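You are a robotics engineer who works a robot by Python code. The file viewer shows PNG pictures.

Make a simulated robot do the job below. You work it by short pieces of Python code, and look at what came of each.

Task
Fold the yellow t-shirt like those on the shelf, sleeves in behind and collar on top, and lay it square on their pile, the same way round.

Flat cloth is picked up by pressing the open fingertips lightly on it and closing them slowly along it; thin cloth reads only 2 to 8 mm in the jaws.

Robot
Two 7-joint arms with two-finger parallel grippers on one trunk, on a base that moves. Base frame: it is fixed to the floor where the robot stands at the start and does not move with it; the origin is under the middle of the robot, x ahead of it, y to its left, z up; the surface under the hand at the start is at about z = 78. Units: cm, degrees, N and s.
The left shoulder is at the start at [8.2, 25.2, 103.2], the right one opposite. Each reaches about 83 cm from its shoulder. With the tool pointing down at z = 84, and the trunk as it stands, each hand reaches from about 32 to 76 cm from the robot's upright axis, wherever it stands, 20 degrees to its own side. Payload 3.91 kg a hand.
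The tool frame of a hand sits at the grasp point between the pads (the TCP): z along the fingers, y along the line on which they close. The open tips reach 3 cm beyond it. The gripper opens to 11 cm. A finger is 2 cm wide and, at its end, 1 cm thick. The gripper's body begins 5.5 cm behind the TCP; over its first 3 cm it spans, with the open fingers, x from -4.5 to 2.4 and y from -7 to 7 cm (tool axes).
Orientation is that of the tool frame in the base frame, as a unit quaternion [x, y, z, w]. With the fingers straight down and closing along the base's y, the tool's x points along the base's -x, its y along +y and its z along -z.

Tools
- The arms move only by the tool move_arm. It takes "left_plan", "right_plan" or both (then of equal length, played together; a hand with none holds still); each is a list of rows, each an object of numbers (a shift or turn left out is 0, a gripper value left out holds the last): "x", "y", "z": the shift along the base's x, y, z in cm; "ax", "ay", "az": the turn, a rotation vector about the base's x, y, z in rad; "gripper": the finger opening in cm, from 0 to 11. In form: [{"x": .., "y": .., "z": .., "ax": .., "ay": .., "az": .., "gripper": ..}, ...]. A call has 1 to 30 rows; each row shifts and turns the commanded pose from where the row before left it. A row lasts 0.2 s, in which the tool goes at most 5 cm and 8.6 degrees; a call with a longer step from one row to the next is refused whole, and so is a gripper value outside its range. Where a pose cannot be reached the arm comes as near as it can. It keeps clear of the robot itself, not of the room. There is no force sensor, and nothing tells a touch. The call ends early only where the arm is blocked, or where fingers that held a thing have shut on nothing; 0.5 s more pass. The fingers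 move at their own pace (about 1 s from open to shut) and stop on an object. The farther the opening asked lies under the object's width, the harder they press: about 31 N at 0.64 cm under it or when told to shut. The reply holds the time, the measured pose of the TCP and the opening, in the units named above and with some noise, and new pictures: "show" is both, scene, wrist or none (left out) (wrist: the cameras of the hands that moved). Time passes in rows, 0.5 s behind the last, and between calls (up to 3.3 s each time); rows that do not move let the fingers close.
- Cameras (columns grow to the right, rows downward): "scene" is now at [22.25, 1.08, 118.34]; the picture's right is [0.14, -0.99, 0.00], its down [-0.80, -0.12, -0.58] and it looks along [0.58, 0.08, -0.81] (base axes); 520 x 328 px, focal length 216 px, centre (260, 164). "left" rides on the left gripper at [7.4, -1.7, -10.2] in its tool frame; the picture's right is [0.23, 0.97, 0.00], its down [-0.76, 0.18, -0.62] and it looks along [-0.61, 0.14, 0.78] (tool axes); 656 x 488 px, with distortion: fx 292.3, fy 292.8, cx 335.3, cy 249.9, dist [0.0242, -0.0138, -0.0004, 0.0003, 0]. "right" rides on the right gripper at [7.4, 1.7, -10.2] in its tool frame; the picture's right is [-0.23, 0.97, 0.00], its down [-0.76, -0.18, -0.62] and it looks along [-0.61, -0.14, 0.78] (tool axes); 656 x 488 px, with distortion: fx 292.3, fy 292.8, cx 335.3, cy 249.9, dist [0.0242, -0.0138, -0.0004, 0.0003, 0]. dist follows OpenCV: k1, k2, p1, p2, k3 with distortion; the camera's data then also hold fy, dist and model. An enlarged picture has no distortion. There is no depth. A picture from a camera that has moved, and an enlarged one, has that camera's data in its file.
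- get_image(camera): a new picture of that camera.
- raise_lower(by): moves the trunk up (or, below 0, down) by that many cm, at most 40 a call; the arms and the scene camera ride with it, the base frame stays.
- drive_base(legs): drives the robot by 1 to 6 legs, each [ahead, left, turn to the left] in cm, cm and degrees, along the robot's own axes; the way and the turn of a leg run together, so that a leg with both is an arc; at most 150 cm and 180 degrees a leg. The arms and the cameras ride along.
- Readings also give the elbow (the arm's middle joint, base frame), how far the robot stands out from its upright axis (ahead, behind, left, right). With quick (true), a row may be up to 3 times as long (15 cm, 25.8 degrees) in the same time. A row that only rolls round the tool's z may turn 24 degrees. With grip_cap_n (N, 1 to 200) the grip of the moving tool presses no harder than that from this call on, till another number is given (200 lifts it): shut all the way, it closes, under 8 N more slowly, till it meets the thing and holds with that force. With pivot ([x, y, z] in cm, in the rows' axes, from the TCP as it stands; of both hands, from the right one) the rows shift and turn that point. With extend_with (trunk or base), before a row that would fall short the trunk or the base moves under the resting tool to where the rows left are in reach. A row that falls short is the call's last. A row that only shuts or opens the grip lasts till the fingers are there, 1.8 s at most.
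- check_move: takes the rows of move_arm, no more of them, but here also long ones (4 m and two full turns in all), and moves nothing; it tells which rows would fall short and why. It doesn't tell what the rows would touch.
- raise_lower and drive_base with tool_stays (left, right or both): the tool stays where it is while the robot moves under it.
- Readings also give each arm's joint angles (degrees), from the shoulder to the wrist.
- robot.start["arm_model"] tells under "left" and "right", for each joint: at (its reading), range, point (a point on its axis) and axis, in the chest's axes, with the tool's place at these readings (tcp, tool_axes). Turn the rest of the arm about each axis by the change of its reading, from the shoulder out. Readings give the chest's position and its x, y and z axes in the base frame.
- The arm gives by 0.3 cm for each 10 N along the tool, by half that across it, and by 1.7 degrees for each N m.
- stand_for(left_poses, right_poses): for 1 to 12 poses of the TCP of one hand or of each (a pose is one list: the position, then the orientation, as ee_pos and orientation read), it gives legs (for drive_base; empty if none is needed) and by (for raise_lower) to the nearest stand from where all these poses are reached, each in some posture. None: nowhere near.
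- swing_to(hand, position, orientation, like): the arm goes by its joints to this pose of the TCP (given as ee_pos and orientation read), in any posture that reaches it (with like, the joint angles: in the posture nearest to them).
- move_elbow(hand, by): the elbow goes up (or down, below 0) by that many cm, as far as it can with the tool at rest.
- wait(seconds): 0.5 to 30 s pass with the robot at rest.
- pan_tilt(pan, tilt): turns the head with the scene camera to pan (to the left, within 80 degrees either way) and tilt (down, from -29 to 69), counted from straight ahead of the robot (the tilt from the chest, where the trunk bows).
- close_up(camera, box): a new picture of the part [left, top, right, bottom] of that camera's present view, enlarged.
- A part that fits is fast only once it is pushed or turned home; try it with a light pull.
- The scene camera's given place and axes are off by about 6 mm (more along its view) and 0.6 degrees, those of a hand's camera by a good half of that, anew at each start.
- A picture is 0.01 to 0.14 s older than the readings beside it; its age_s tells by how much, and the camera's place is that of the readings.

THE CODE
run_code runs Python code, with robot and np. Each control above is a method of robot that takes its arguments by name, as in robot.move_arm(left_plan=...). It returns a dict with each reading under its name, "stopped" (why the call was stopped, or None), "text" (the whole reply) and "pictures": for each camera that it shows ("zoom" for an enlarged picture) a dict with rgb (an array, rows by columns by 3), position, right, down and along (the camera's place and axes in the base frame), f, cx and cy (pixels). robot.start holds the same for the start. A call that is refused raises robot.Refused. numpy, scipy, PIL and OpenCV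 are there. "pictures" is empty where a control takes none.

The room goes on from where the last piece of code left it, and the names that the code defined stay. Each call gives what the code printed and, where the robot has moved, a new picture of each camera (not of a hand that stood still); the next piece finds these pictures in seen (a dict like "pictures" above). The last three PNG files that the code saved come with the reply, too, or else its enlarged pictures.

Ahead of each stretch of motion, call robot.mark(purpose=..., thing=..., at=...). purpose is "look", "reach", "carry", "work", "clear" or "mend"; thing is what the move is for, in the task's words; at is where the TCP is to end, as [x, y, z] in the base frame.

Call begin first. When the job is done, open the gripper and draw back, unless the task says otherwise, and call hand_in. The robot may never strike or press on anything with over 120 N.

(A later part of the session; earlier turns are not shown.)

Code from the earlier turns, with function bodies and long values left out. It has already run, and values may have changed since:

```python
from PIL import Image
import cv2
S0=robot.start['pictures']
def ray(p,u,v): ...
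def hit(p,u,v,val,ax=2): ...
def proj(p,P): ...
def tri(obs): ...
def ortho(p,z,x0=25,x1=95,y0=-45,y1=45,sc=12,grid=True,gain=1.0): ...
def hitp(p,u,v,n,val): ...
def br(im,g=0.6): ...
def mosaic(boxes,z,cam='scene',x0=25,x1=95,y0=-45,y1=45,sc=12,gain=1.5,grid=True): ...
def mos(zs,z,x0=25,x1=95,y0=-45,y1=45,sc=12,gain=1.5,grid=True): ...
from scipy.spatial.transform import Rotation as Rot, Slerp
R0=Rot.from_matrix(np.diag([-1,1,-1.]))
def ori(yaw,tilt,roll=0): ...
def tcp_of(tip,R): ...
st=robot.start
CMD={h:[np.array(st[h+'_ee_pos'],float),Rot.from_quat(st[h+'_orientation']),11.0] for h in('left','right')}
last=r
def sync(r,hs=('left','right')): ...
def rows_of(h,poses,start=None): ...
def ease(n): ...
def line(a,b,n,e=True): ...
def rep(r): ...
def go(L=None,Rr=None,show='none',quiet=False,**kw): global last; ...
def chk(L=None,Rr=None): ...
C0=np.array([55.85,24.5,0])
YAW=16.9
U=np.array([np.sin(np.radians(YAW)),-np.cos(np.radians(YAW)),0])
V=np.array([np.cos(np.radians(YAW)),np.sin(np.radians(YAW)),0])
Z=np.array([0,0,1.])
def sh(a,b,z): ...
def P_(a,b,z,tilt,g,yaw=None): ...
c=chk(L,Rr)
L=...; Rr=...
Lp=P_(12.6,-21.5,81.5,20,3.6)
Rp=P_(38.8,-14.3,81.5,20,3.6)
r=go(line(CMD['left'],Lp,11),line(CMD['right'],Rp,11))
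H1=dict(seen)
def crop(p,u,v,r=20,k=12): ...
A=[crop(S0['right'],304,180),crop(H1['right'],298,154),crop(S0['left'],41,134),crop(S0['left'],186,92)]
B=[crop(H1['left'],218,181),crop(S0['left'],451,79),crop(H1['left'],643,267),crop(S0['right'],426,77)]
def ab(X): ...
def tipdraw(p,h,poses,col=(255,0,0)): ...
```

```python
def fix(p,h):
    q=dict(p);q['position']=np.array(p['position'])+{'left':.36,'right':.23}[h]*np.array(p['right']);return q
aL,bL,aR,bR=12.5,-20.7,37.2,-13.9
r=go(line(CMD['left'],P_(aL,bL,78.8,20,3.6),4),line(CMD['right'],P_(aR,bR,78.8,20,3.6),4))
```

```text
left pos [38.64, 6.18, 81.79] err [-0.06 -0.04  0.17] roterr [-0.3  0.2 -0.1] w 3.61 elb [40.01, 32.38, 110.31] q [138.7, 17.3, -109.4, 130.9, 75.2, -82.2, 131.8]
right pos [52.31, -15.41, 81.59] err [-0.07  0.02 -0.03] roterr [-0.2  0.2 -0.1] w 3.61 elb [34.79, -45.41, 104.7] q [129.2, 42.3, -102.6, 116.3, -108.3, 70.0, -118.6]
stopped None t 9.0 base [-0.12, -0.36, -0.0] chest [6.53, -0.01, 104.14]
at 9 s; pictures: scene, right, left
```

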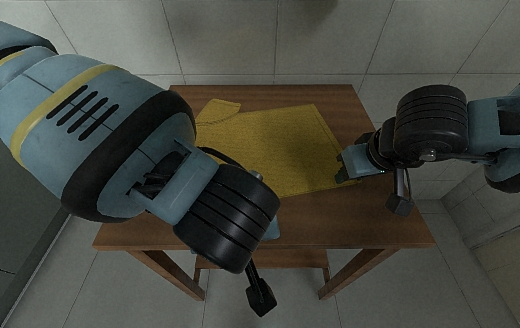

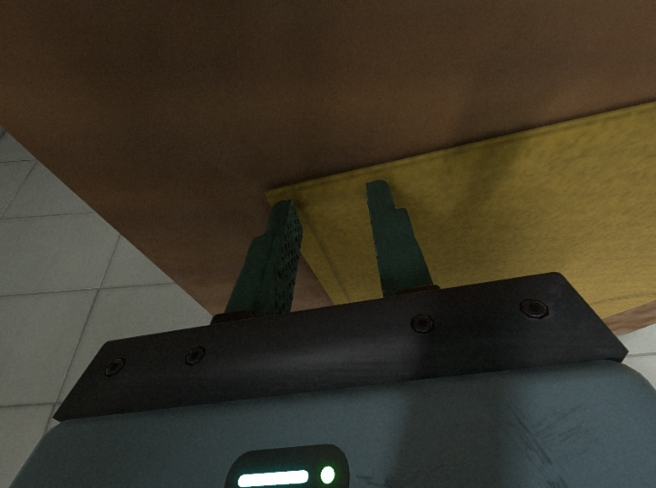

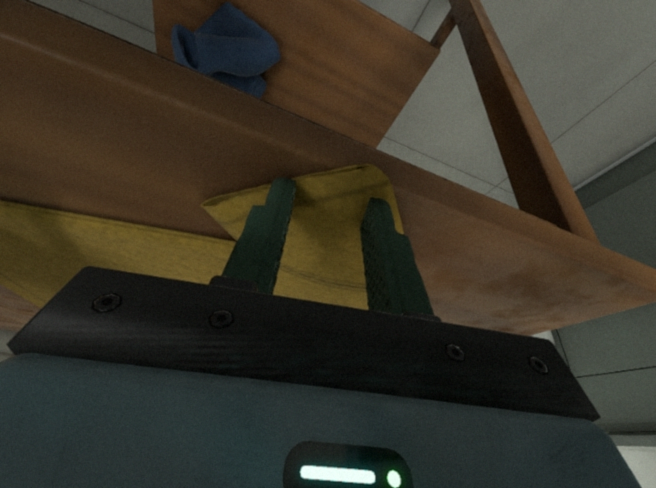

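```python
r=go(None,line(CMD['right'],P_(aR,bR-0.15,78.4,20,3.6),1))
a=robot.close_up(camera='left',box=[190,130,430,310])['pictures']['zoom']
b=robot.close_up(camera='right',box=[220,120,460,300])['pictures']['zoom']
Image.fromarray(np.hstack([br(a['rgb']),br(b['rgb'])])).save('a.png')
```

```text
left pos [38.64, 6.18, 81.79] err [-0.06 -0.04  0.17] roterr [-0.3  0.2 -0.1] w 3.61 elb [40.01, 32.38, 110.31] q [138.7, 17.3, -109.4, 130.9, 75.2, -82.2, 131.7]
right pos [52.2, -15.48, 81.22] err [-0.04 -0.    0.  ] roterr [-0.2  0.2 -0.1] w 3.61 elb [34.7, -45.49, 104.5] q [128.8, 42.4, -102.7, 116.4, -108.8, 69.8, -118.3]
stopped None t 9.7 base [-0.11, -0.36, -0.0] chest [6.54, -0.01, 104.14]
at 10 s; pictures: scene, right, a.png
```

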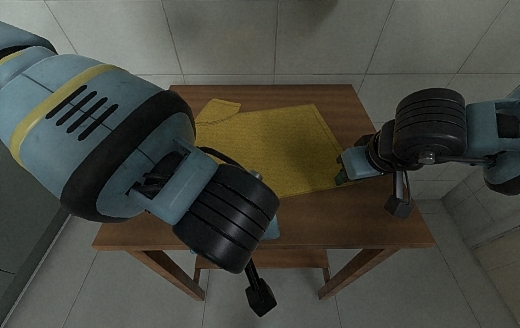

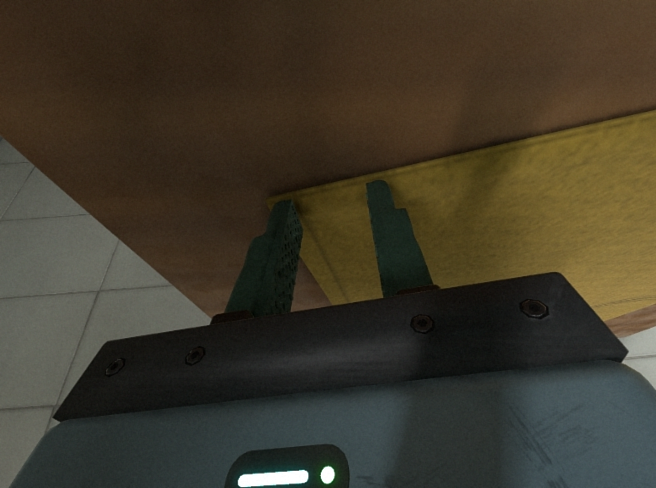

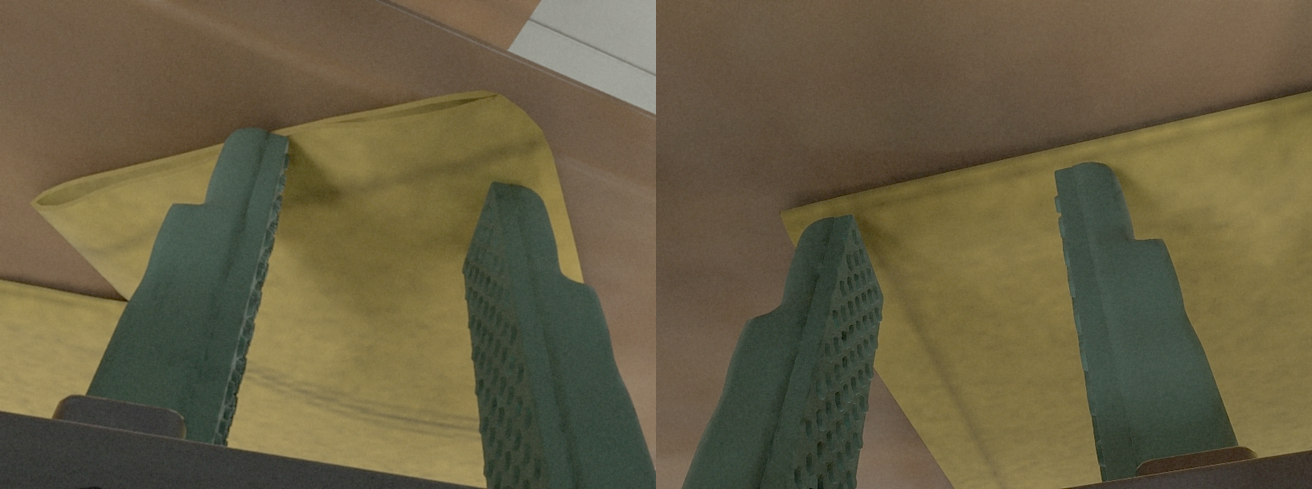

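```python
bR=-14.05
r=go(None,line(CMD['right'],P_(aR,bR,78.17,20,3.6),1))
e=r['right_ee_pos'][2]-CMD['right'][0][2]
if e>0.08:
    gs=[3.2,2.8,2.4,2.0,1.6,1.2,0.8,0.4,0,0]
    L=[P_(aL,bL,78.8,20,g) for g in gs]
    Rr=[P_(aR-(3.6-max(g,.6))*0.4,bR,78.17,20,g) for g in gs]
    r=go(L,Rr)
    a=robot.close_up(camera='left',box=[190,110,450,305])['pictures']['zoom']
    b=robot.close_up(camera='right',box=[200,110,460,305])['pictures']['zoom']
    Image.fromarray(np.hstack([br(a['rgb']),br(b['rgb'])])).save('a.png')
```

```text
left pos [38.64, 6.18, 81.79] err [-0.06 -0.04  0.17] roterr [-0.3  0.2 -0.1] w 3.61 elb [40.01, 32.38, 110.31] q [138.7, 17.3, -109.4, 130.9, 75.2, -82.2, 131.7]
right pos [52.18, -15.47, 81.03] err [-0.06  0.01  0.04] roterr [-0.2  0.2 -0.1] w 3.61 elb [34.8, -45.52, 104.4] q [128.6, 42.4, -102.8, 116.4, -109.0, 69.7, -118.2]
stopped None t 10.1 base [-0.11, -0.36, -0.0] chest [6.54, -0.01, 104.14]
at 10 s; pictures: scene
```

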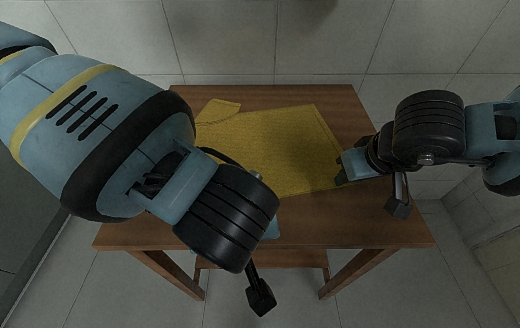

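```python
H2={h:robot.get_image(camera=h)['pictures'][h] for h in('left','right')}
from scipy.ndimage import gaussian_filter as gf
def planez(pa,pb,x0,x1,y0,y1,zs,sc=10):
    out=[]
    for z in zs:
        A=ortho(pa,z,x0,x1,y0,y1,sc,False).astype(float);B=ortho(pb,z,x0,x1,y0,y1,sc,False).astype(float)
        f=lambda I:(lambda g:gf(g,1)-gf(g,6))(np.log(I[...,1]+10)-np.log(I[...,2]+10)+np.log(I[...,1]+10))
        a,b=f(A),f(B);out.append(np.corrcoef(a.ravel(),b.ravel())[0,1])
    out=np.array(out);i=out.argmax();return round(zs[i],2),round(out[i],2)
zs=np.arange(76,81,.05)
print('R edge',planez(H1['right'],H2['right'],53.5-4,53.5,-13.5,-7,zs))
print('R cloth',planez(H1['right'],H2['right'],53,58,-10,-4,zs))
print('L sleeve',planez(H1['left'],H2['left'],39,44,-2,2.5,zs))
print('L side',planez(H1['left'],H2['left'],45,52,-9,-2,zs))
print('L table edge',planez(H1['left'],H2['left'],33,39,11,18,zs))
print(tri([(H1['right'],298,154),(b,124,213)]) if 'position' in b else '')
print(tri([(H1['left'],218,181),(a,31,205)]))
```

```text
R edge (np.float64(77.35), np.float64(0.79))
R cloth (np.float64(78.1), np.float64(0.32))
L sleeve (np.float64(78.55), np.float64(0.98))
L side (np.float64(78.1), np.float64(0.82))
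L table edge (np.float64(76.15), np.float64(0.7))
(array([ 53.12, -18.76,  77.93]), array([0.03, 0.03]))
(array([43.25,  0.43, 79.35]), array([0., 0.]))
at 10 s; pictures: none, as the robot has not moved
```

```python
r=go([P_(aL,bL,78.45,20,3.6)],[P_(aR,bR,77.9,20,3.6)])
```

```text
left pos [38.62, 6.17, 81.76] err [-0.08 -0.05  0.49] roterr [-0.4 -0.1 -0.1] w 3.58 elb [40.13, 32.43, 110.19] q [138.6, 17.2, -109.5, 130.9, 75.0, -82.3, 131.9]
right pos [52.17, -15.46, 80.99] err [-0.07  0.02  0.27] roterr [-0.2 -0.1 -0.1] w 3.61 elb [34.8, -45.52, 104.4] q [128.4, 42.4, -102.9, 116.5, -109.4, 69.6, -118.1]
stopped None t 10.6 base [-0.11, -0.36, -0.0] chest [6.48, 0.01, 104.15]
at 11 s; pictures: scene
```

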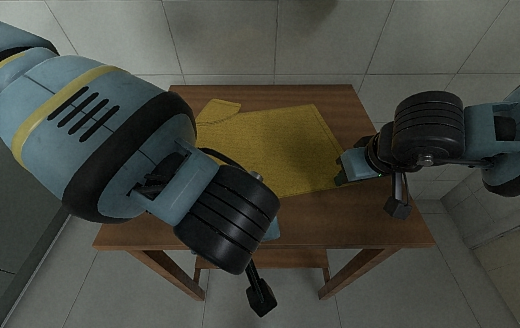

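```python
gs=[3.6,3.2,2.8,2.4,2.0,1.6,1.2,0.8,0.4,0,0]
L=[P_(aL,bL,78.77,20,g) for g in gs]
Rr=[P_(aR-(3.6-max(g,.6))*0.4,bR,78.02,20,g) for g in gs]
r=go(L,Rr)
def wz(bl=[190,110,450,305],brr=[200,110,460,305],name='a.png'):
    a=robot.close_up(camera='left',box=bl)['pictures']['zoom']
    b=robot.close_up(camera='right',box=brr)['pictures']['zoom']
    Image.fromarray(np.hstack([br(a['rgb']),br(b['rgb'])])).save(name);return a,b
a,b=wz()
```

```text
left pos [38.66, 6.16, 81.78] err [-0.04 -0.06  0.19] roterr [-0.1 -0.2 -0.2] w 0.31 elb [40.1, 32.32, 110.3] q [138.3, 17.1, -109.6, 130.8, 74.8, -82.4, 131.8]
right pos [51.86, -14.35, 80.98] err [-0.03 -0.02  0.14] roterr [ 0.2 -0.1 -0.2] w 0.28 elb [35.22, -44.81, 104.7] q [128.6, 40.9, -103.5, 116.7, -109.8, 69.2, -116.1]
stopped None t 13.6 base [-0.11, -0.36, -0.0] chest [6.48, -0.01, 104.32]
at 14 s; pictures: scene, right, left, a.png
```

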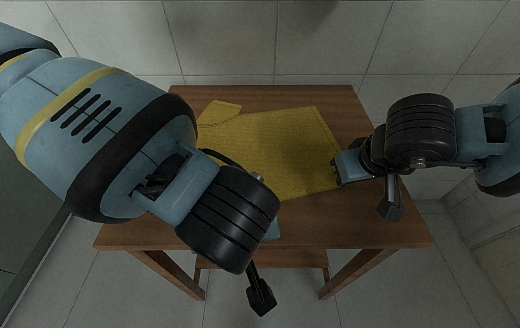

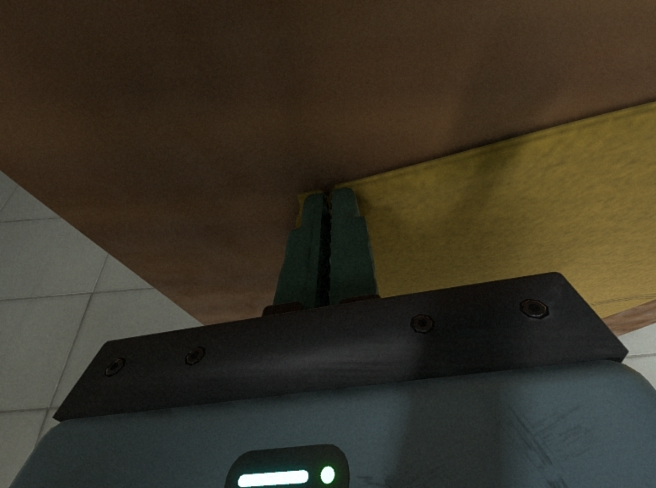

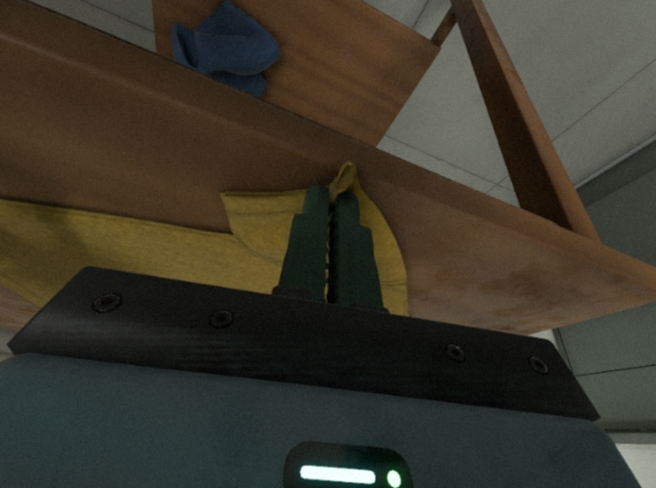

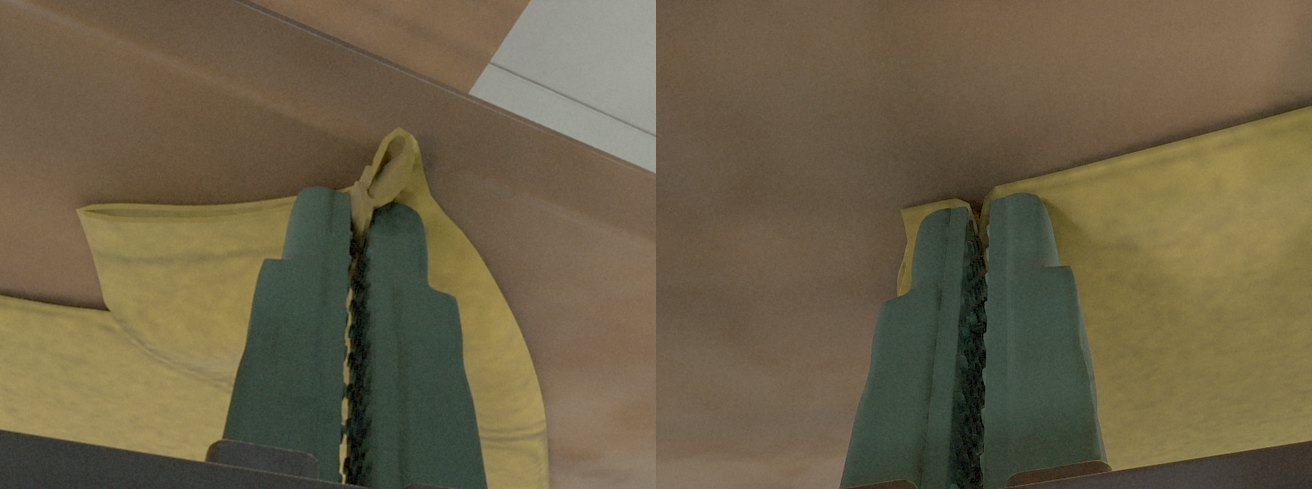

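```python
aR2=aR-1.2
def arc(a0,a1,b0,b1,z0,z1,h,T0,T1,n,g=0):
    out=[]
    for t in ease(n):
        ph=np.pi*t;f=0.6*(1-np.cos(ph))/2+0.4*t
        out.append(P_(a0+(a1-a0)*t,b0+(b1-b0)*f,z0+(z1-z0)*t+h*np.sin(ph),T0+(T1-T0)*t,g))
    return out
L=arc(aL,aL,bL,0.3,78.95,81.3,7.3,20,-15,16)
Rr=arc(aR2,aR2+.3,bR,-5.8,78.2,80.0,3.0,20,-20,16)
chk(L,Rr)
robot.mark(purpose='work',thing='yellow t-shirt: fold the near side and sleeve in',at=[float(x) for x in L[-1][0]])
r=go(L,Rr)
c=robot.close_up(camera='scene',box=[160,80,380,230])['pictures']['zoom']
Image.fromarray(br(c['rgb'],.7)).resize((2*c['rgb'].shape[1],2*c['rgb'].shape[0]),Image.LANCZOS).save('a.png')
```

```text
every row is in reach
left pos [60.49, 12.83, 84.14] err [-0.02 -0.02 -0.06] roterr [ 0.1 -0.2 -0.2] w 0.28 elb [40.69, 32.81, 105.2] q [128.3, 18.3, -100.0, 61.9, 110.3, -91.9, 59.1]
right pos [61.71, -11.62, 82.78] err [-0.12  0.   -0.04] roterr [-0.1  0.   0. ] w 0.28 elb [41.6, -25.49, 103.38] q [125.3, 5.6, -100.5, 42.8, -74.8, 102.9, -160.0]
stopped None t 17.3 base [-0.11, -0.36, -0.0] chest [6.51, -0.01, 104.35]
at 17 s; pictures: scene, right, left, a.png
```

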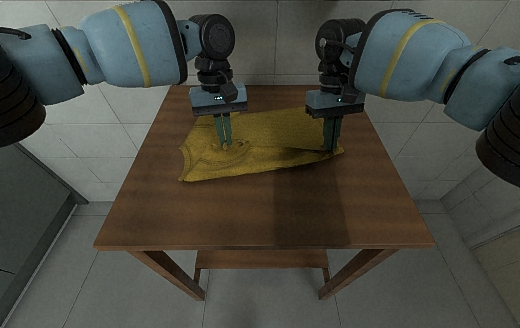

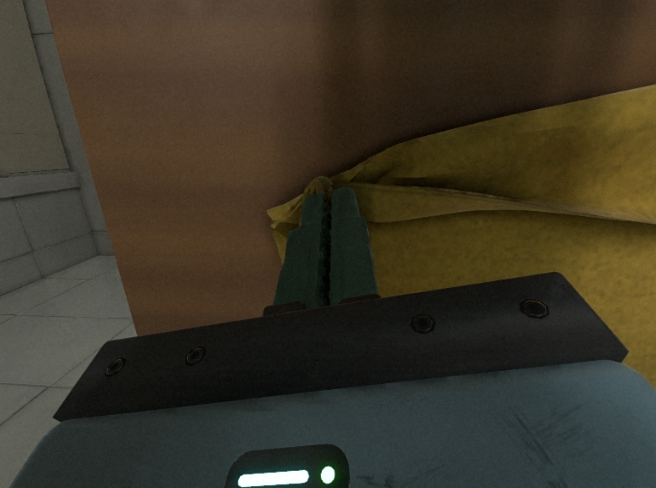

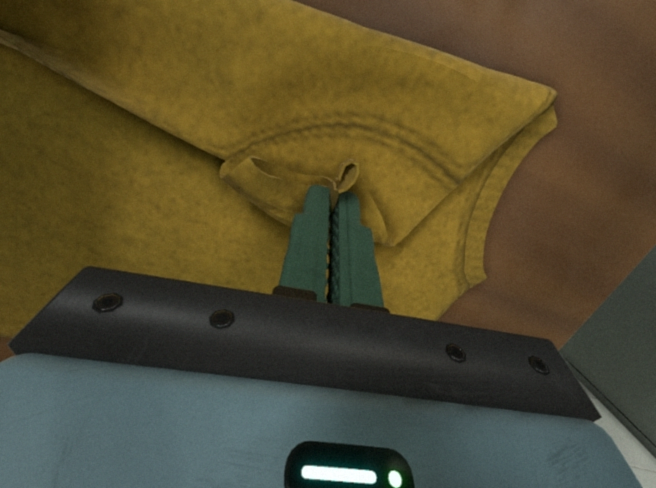

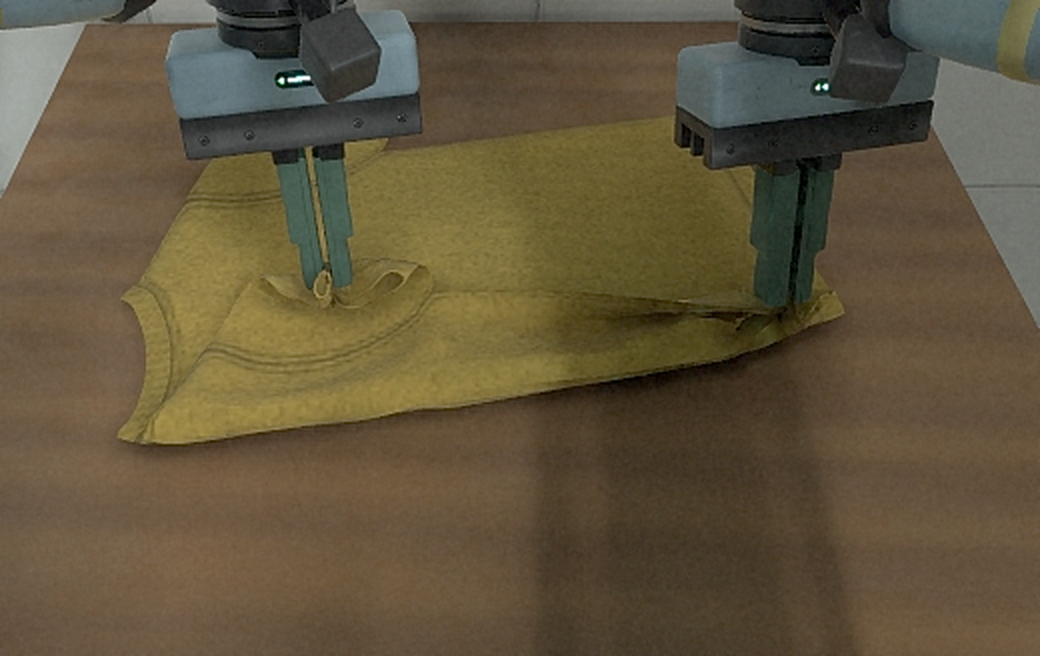

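```python
def shview(ps,z=78.5,a0=-6,a1=50,b0=-22,b1=28,sc=18,g=0.7):
    As=a0+(np.arange(int((a1-a0)*sc))+.5)/sc;Bs=b1-(np.arange(int((b1-b0)*sc))+.5)/sc
    Bm,Am=np.meshgrid(Bs,As,indexing='ij')
    Pts=C0[None]+Am.reshape(-1,1)*U+Bm.reshape(-1,1)*V+z*Z
    acc=np.zeros(Am.shape+(3,),np.uint8)
    for p in ps:
        uv=proj(p,Pts).astype(np.float32);mx=uv[:,0].reshape(Am.shape)-.5;my=uv[:,1].reshape(Am.shape)-.5
        im=cv2.remap(p['rgb'],mx,my,cv2.INTER_CUBIC);H,W=p['rgb'].shape[:2]
        ok=(mx>1)&(mx<W-2)&(my>1)&(my<H-2)&(((Pts-p['position'])@p['along']).reshape(Am.shape)>1)
        acc[ok]=im[ok]
    im=br(acc,g).copy();ov=im.copy()
    for b in range(int(np.ceil(b0/5)*5),int(b1)+1,5):
        r=int((b1-b)*sc);cv2.line(ov,(0,r),(im.shape[1],r),(255,255,255),1)
        for I in(im,ov):cv2.putText(I,str(b),(2,r-2),0,.5,(0,255,255),1)
    for a in range(int(np.ceil(a0/5)*5),int(a1)+1,5):
        c=int((a-a0)*sc);cv2.line(ov,(c,0),(c,im.shape[0]),(255,255,255),1)
        for I in(im,ov):cv2.putText(I,str(a),(c+2,14),0,.5,(0,255,255),1)
    return cv2.addWeighted(im,.75,ov,.25,0)
def szoom(boxes): return [robot.close_up(camera='scene',box=list(map(int,b)))['pictures']['zoom'] for b in boxes]
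zs_=szoom([[140,70,400,234],[165,120,275,190],[260,120,370,190]])
Image.fromarray(shview(zs_,78.6)).save('o.png')
Image.fromarray(np.vstack([shview([fix(seen['left'],'left')],78.8,b0=-15,b1=10),shview([fix(seen['right'],'right')],78.2,b0=-15,b1=10)])).save('b.png')
a,b=wz([200,60,560,330],[220,90,520,315])
```

```text
at 17 s; pictures: o.png, b.png, a.png
```

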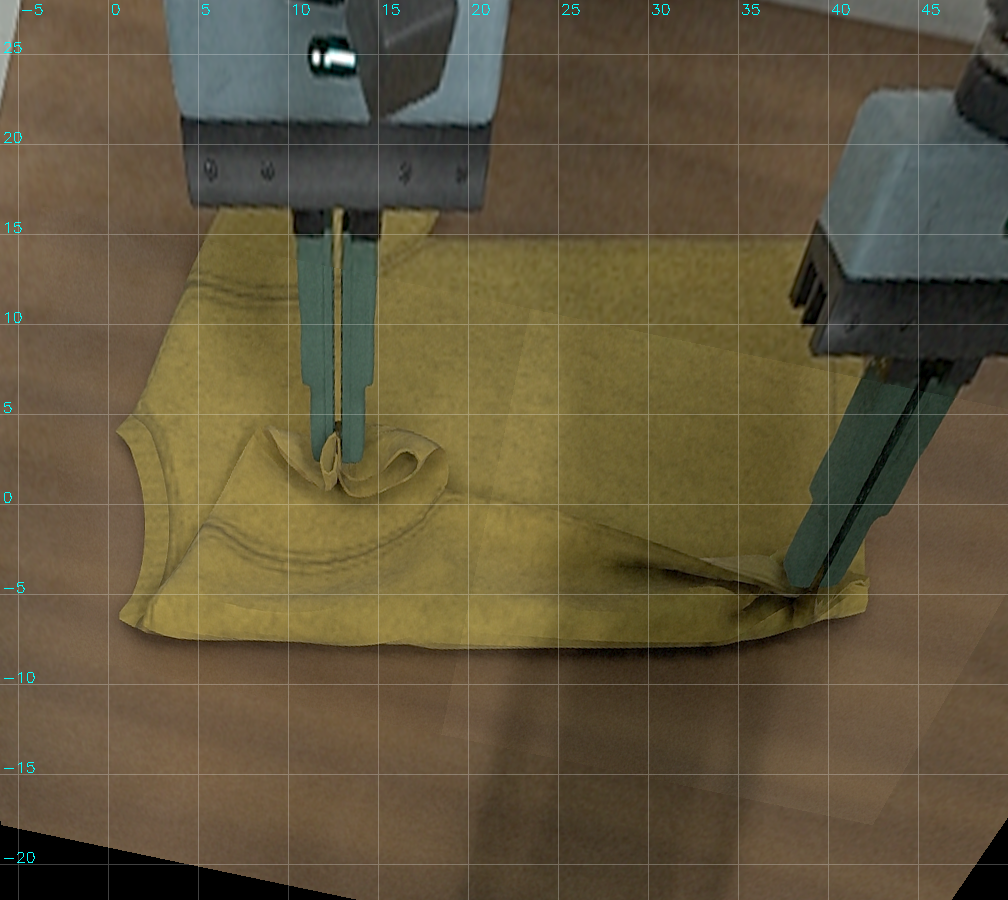

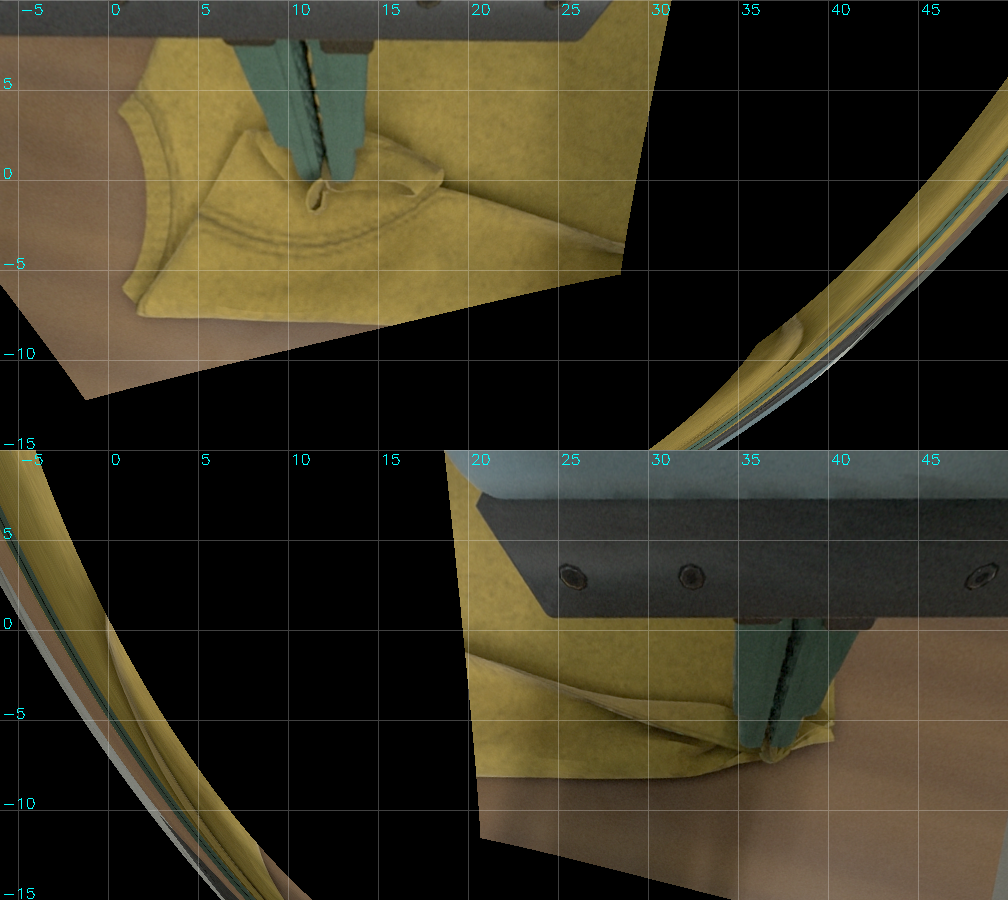

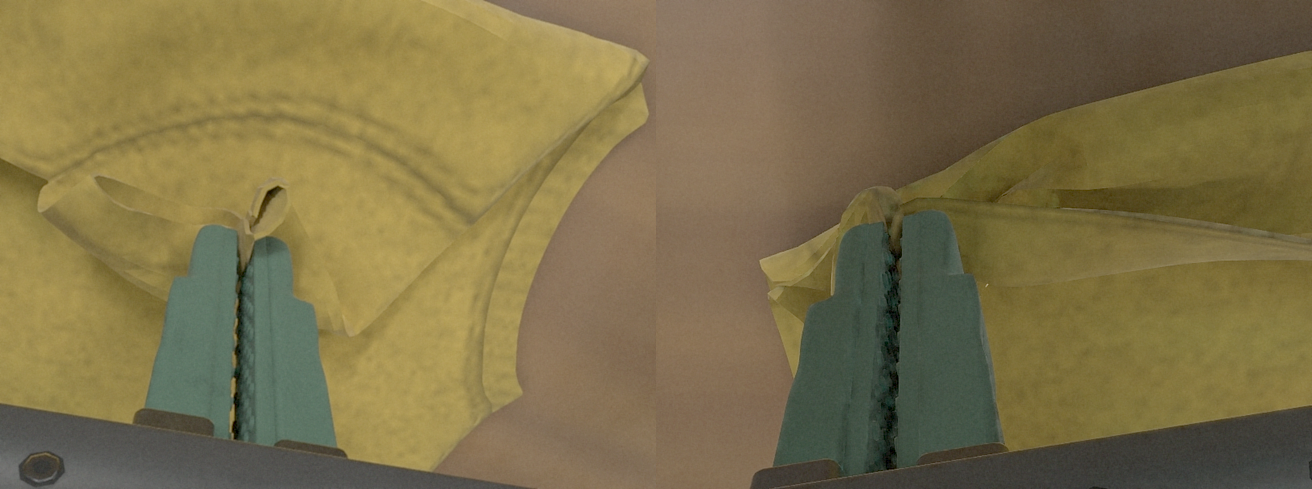

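```python
for T in (-25,-30,-35,-40,-45):
    L=[P_(aL,-12,87,T+8,0),P_(aL,-5,82,T,0)];Rr=[P_(aR2+.6,-13,81.5,T+5,0),P_(aR2+.6,-8,81,T,0)]
    print(T);chk(L,Rr)
```

```text
-25
every row is in reach
-30
every row is in reach
-35
right hand would fall short: row 2 (row 2: joint 6, 7 at its end (1 is at the shoulder); short by 0.6 cm and 1.0 degrees; the last pose is in reach with the trunk moved by -5.0 cm; with extend_with the robot looks for a place from which the rows are in reach)
-40
right hand would fall short: row 2 (row 2: joint 6, 7 at its end (1 is at the shoulder); short by 2.0 cm and 2.0 degrees; no clear posture reaches the last pose from here; it does with the base 10.0 cm ahead and 0.0 to the left; it does with the tool turned by [9.0, -29.0, 0.0] degrees about the base axes; with extend_with the robot looks for a place from which the rows are in reach)
-45
right hand would fall short: row 2 (row 2: joint 6, 7 at its end (1 is at the shoulder); short by 3.5 cm and 3.0 degrees; no clear posture reaches the last pose from here; it does with the base 10.0 cm ahead and 0.0 to the left; it does with the tool turned by [9.0, -29.0, 0.0] degrees about the base axes; with extend_with the robot looks for a place from which the rows are in reach)
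at 17 s; pictures: scene
```

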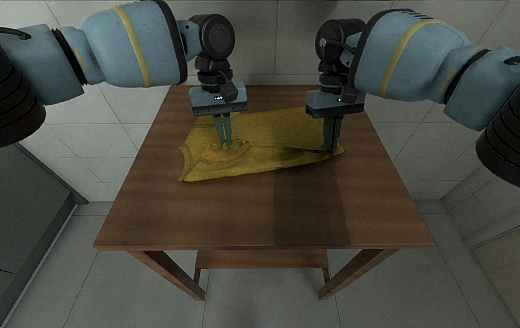

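```python
from scipy.interpolate import PchipInterpolator as PI
def spl(keys,n,g=None,e=True):
    K=np.array(keys,float);t=np.linspace(0,1,len(K));f=PI(t,K,axis=0)
    ts=ease(n) if e else np.arange(1,n+1)/n
    return [P_(*f(x)[:4],(max(0,f(x)[4]) if K.shape[1]>4 else g)) for x in ts]
L=spl([(aL,.3,81.3,-15),(aL,-6.5,85.5,-18),(aL,-14,86.3,-20)],8,0)
Rr=spl([(aR2+.3,-5.8,80,-20),(aR2+.5,-10,81.3,-20),(aR2+.7,-14.3,81,-20)],8,0)
robot.mark(purpose='mend',thing='yellow t-shirt: ease the near fold out to its line',at=[float(x) for x in L[-1][0]])
r=go(L,Rr)
def sz(box=[160,90,380,230],name='a.png'):
    c=robot.close_up(camera='scene',box=box)['pictures']['zoom']
    Image.fromarray(br(c['rgb'],.7)).resize((2*c['rgb'].shape[1],2*c['rgb'].shape[0]),Image.LANCZOS).save(name);return c
c=sz()
```

```text
left pos [47.03, 8.74, 89.1] err [-0.04 -0.03 -0.02] roterr [ 0.1 -0.1 -0.1] w 0.28 elb [38.8, 37.91, 107.69] q [133.1, 27.4, -95.6, 95.6, 117.6, -89.8, 84.0]
right pos [53.77, -14.49, 83.81] err [-0.05 -0.02 -0.01] roterr [-0.  -0.2 -0.1] w 0.28 elb [39.79, -35.7, 105.31] q [129.0, 23.4, -100.5, 78.9, -71.8, 98.4, -142.1]
stopped None t 19.3 base [-0.11, -0.36, -0.0] chest [6.53, -0.01, 104.27]
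at 19 s; pictures: scene, right, left, a.png
```

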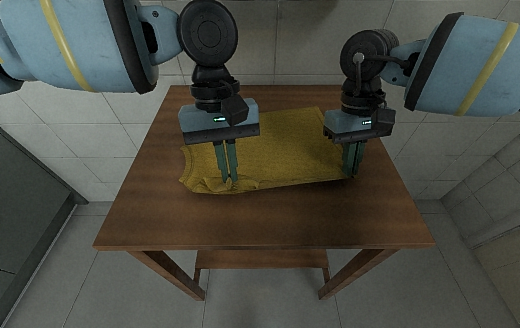

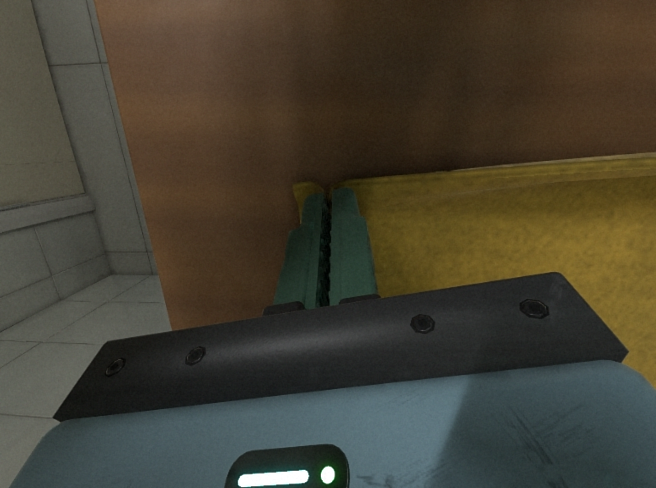

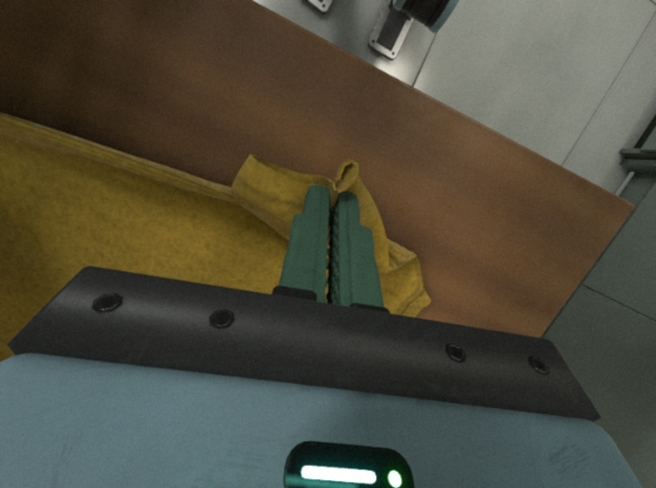

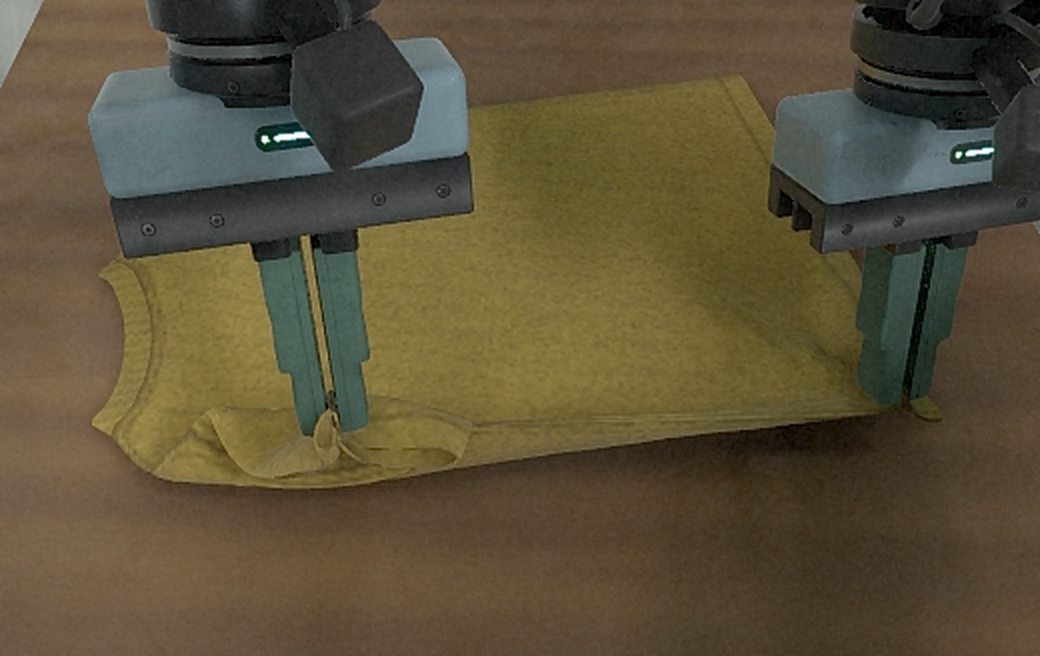

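```python
zs_=szoom([[140,70,400,234],[165,130,275,200],[260,120,370,190],[260,90,370,160]])
Image.fromarray(shview(zs_,78.6)).save('o.png')
c=robot.close_up(camera='left',box=[260,0,500,120])['pictures']['zoom']
Image.fromarray(br(c['rgb'])).save('b.png')
print(hit(seen['left'],390,57,0),hit(seen['left'],322,12,0),hit(seen['left'],390,57,5))
```

```text
[ 9.96 14.73  0.  ] [10.61 -8.12  0.  ] [11.65 14.3   5.  ]
at 20 s; pictures: o.png, b.png
```

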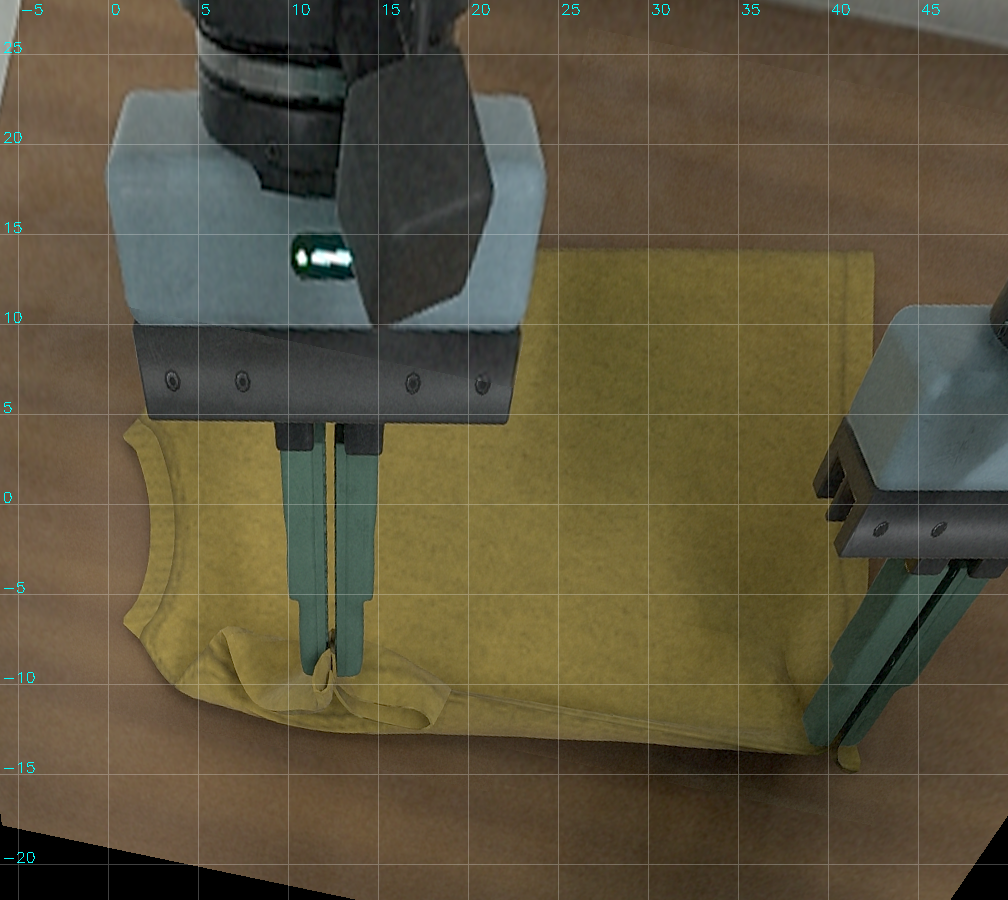

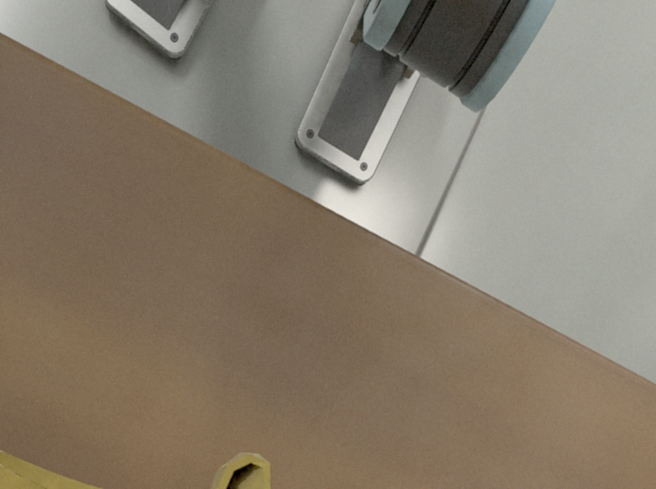

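```python
L=spl([(aL,-14,86.3,-20),(aL,-8.5,85.3,-33),(aL,-4.3,81.6,-45)],8,0)
Rr=spl([(aR2+.7,-14.3,81,-20),(aR2+.7,-12,81.7,-26),(aR2+.7,-9.8,81.5,-31)],8,0)
chk(L,Rr)
robot.mark(purpose='work',thing='yellow t-shirt: fold the near side and sleeve in',at=[float(x) for x in L[-1][0]])
r=go(L,Rr)
c=sz([165,110,375,220])
zs_=szoom([[140,70,400,234],[165,130,275,200],[260,120,370,190]])
Image.fromarray(shview(zs_,78.6,b0=-18,b1=16)).save('o.png')
```

```text
every row is in reach
left pos [57.39, 11.86, 83.65] err [-0.01 -0.05 -0.07] roterr [0. 0. 0.] w 0.28 elb [41.49, 26.41, 100.52] q [120.2, 7.2, -96.2, 33.1, 125.8, -115.6, 48.4]
right pos [58.49, -13.07, 83.98] err [-0.13 -0.06 -0.09] roterr [ 0.2 -0.   0.2] w 0.28 elb [41.59, -26.31, 103.51] q [125.7, 6.9, -101.7, 44.6, -69.6, 112.1, -158.8]
stopped None t 21.5 base [-0.11, -0.36, -0.0] chest [6.55, -0.01, 104.24]
at 22 s; pictures: scene, right, left, a.png, o.png
```

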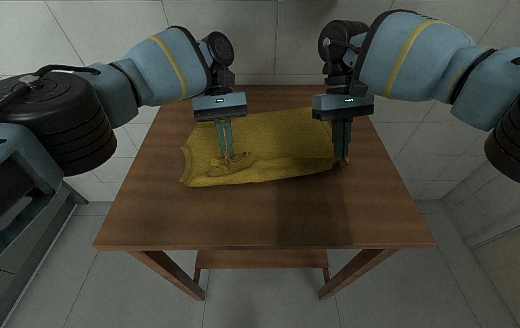

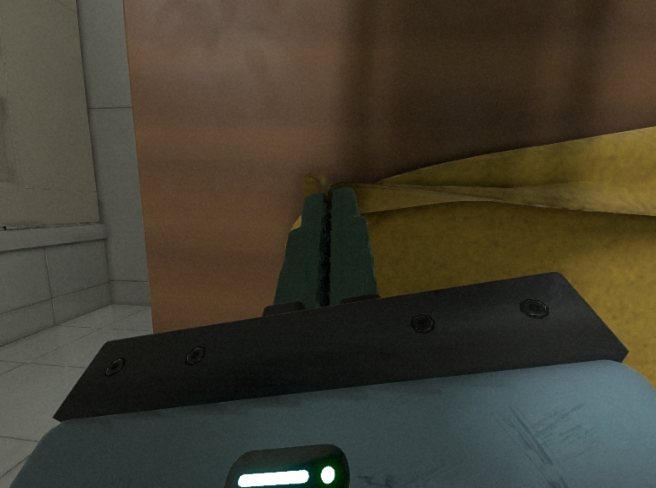

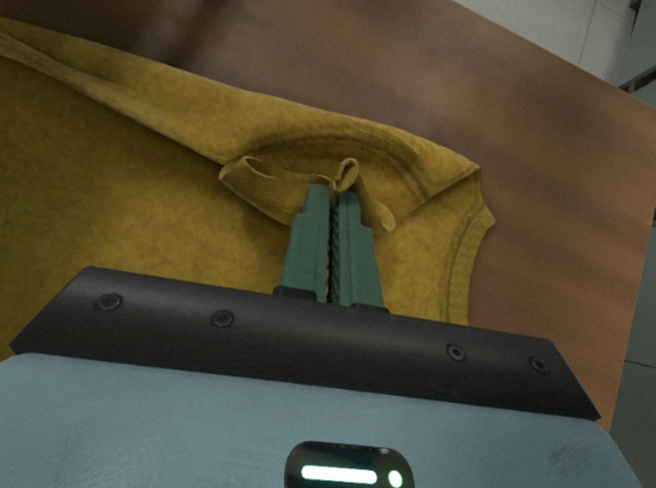

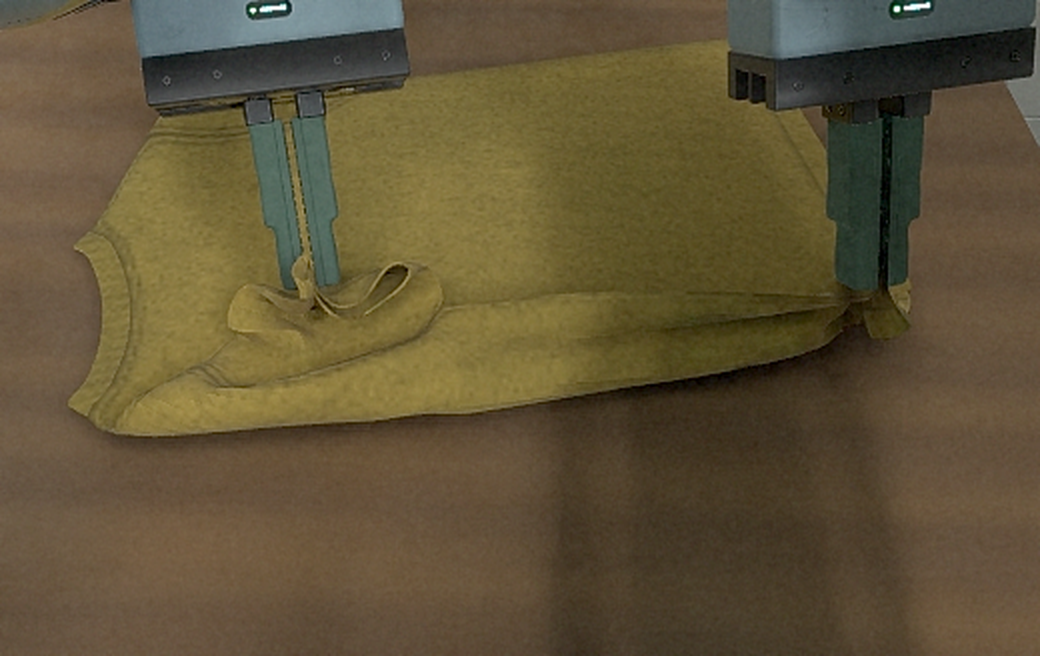

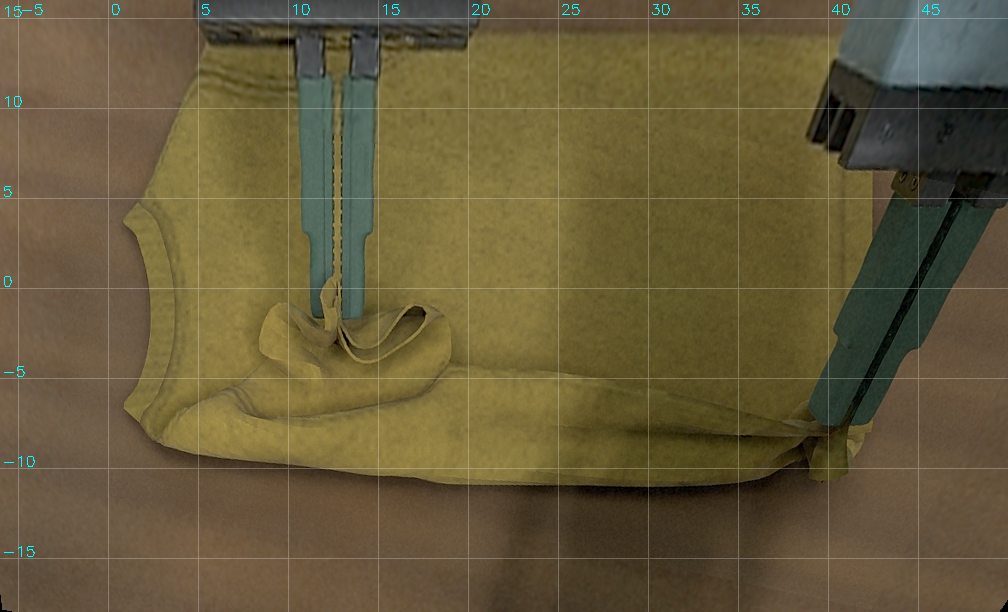

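```python
aR3=aR2+.7
L=[P_(aL,-4.3,81.6,-45,1.0)]+spl([(aL,-4.3,81.6,-45),(aL+.2,-1.0,81.2,-40)],5,1.0,e=False)
Rr=[P_(aR3,-9.8,81.5,-31,1.0)]+spl([(aR3,-9.8,81.5,-31),(aR3+.3,-6.8,81.0,-26)],5,1.0,e=False)
chk(L,Rr)
robot.mark(purpose='clear',thing='yellow t-shirt: let the near edge slide out flat',at=[float(x) for x in L[-1][0]])
r=go(L,Rr)
c=sz([165,110,375,220])
zs_=szoom([[140,70,400,234],[165,130,275,200],[260,120,370,190]])
Image.fromarray(shview(zs_,78.6,b0=-18,b1=16)).save('o.png')
```

```text
left hand would fall short: row 6 (row 6: joint 5, 6 at its end (1 is at the shoulder); short by 0.7 cm and 1.0 degrees; the last pose is in reach with the trunk moved by -5.0 cm; with extend_with the robot looks for a place from which the rows are in reach)
left pos [59.68, 12.41, 83.55] err [-0.75 -0.21  0.05] roterr [-0.5  0.8 -0.1] w 0.98 elb [41.29, 21.12, 101.22] q [124.6, -4.0, -142.3, 14.2, 162.6, -114.7, 32.3]
right pos [61.31, -12.58, 83.68] err [-0.05 -0.08 -0.02] roterr [0.  0.2 0.2] w 0.98 elb [41.51, -23.31, 103.19] q [125.1, 1.8, -102.3, 33.3, -72.6, 109.7, -165.5]
stopped None t 24.0 base [-0.11, -0.36, -0.0] chest [6.5, -0.01, 104.36]
at 24 s; pictures: scene, right, left, a.png, o.png
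```

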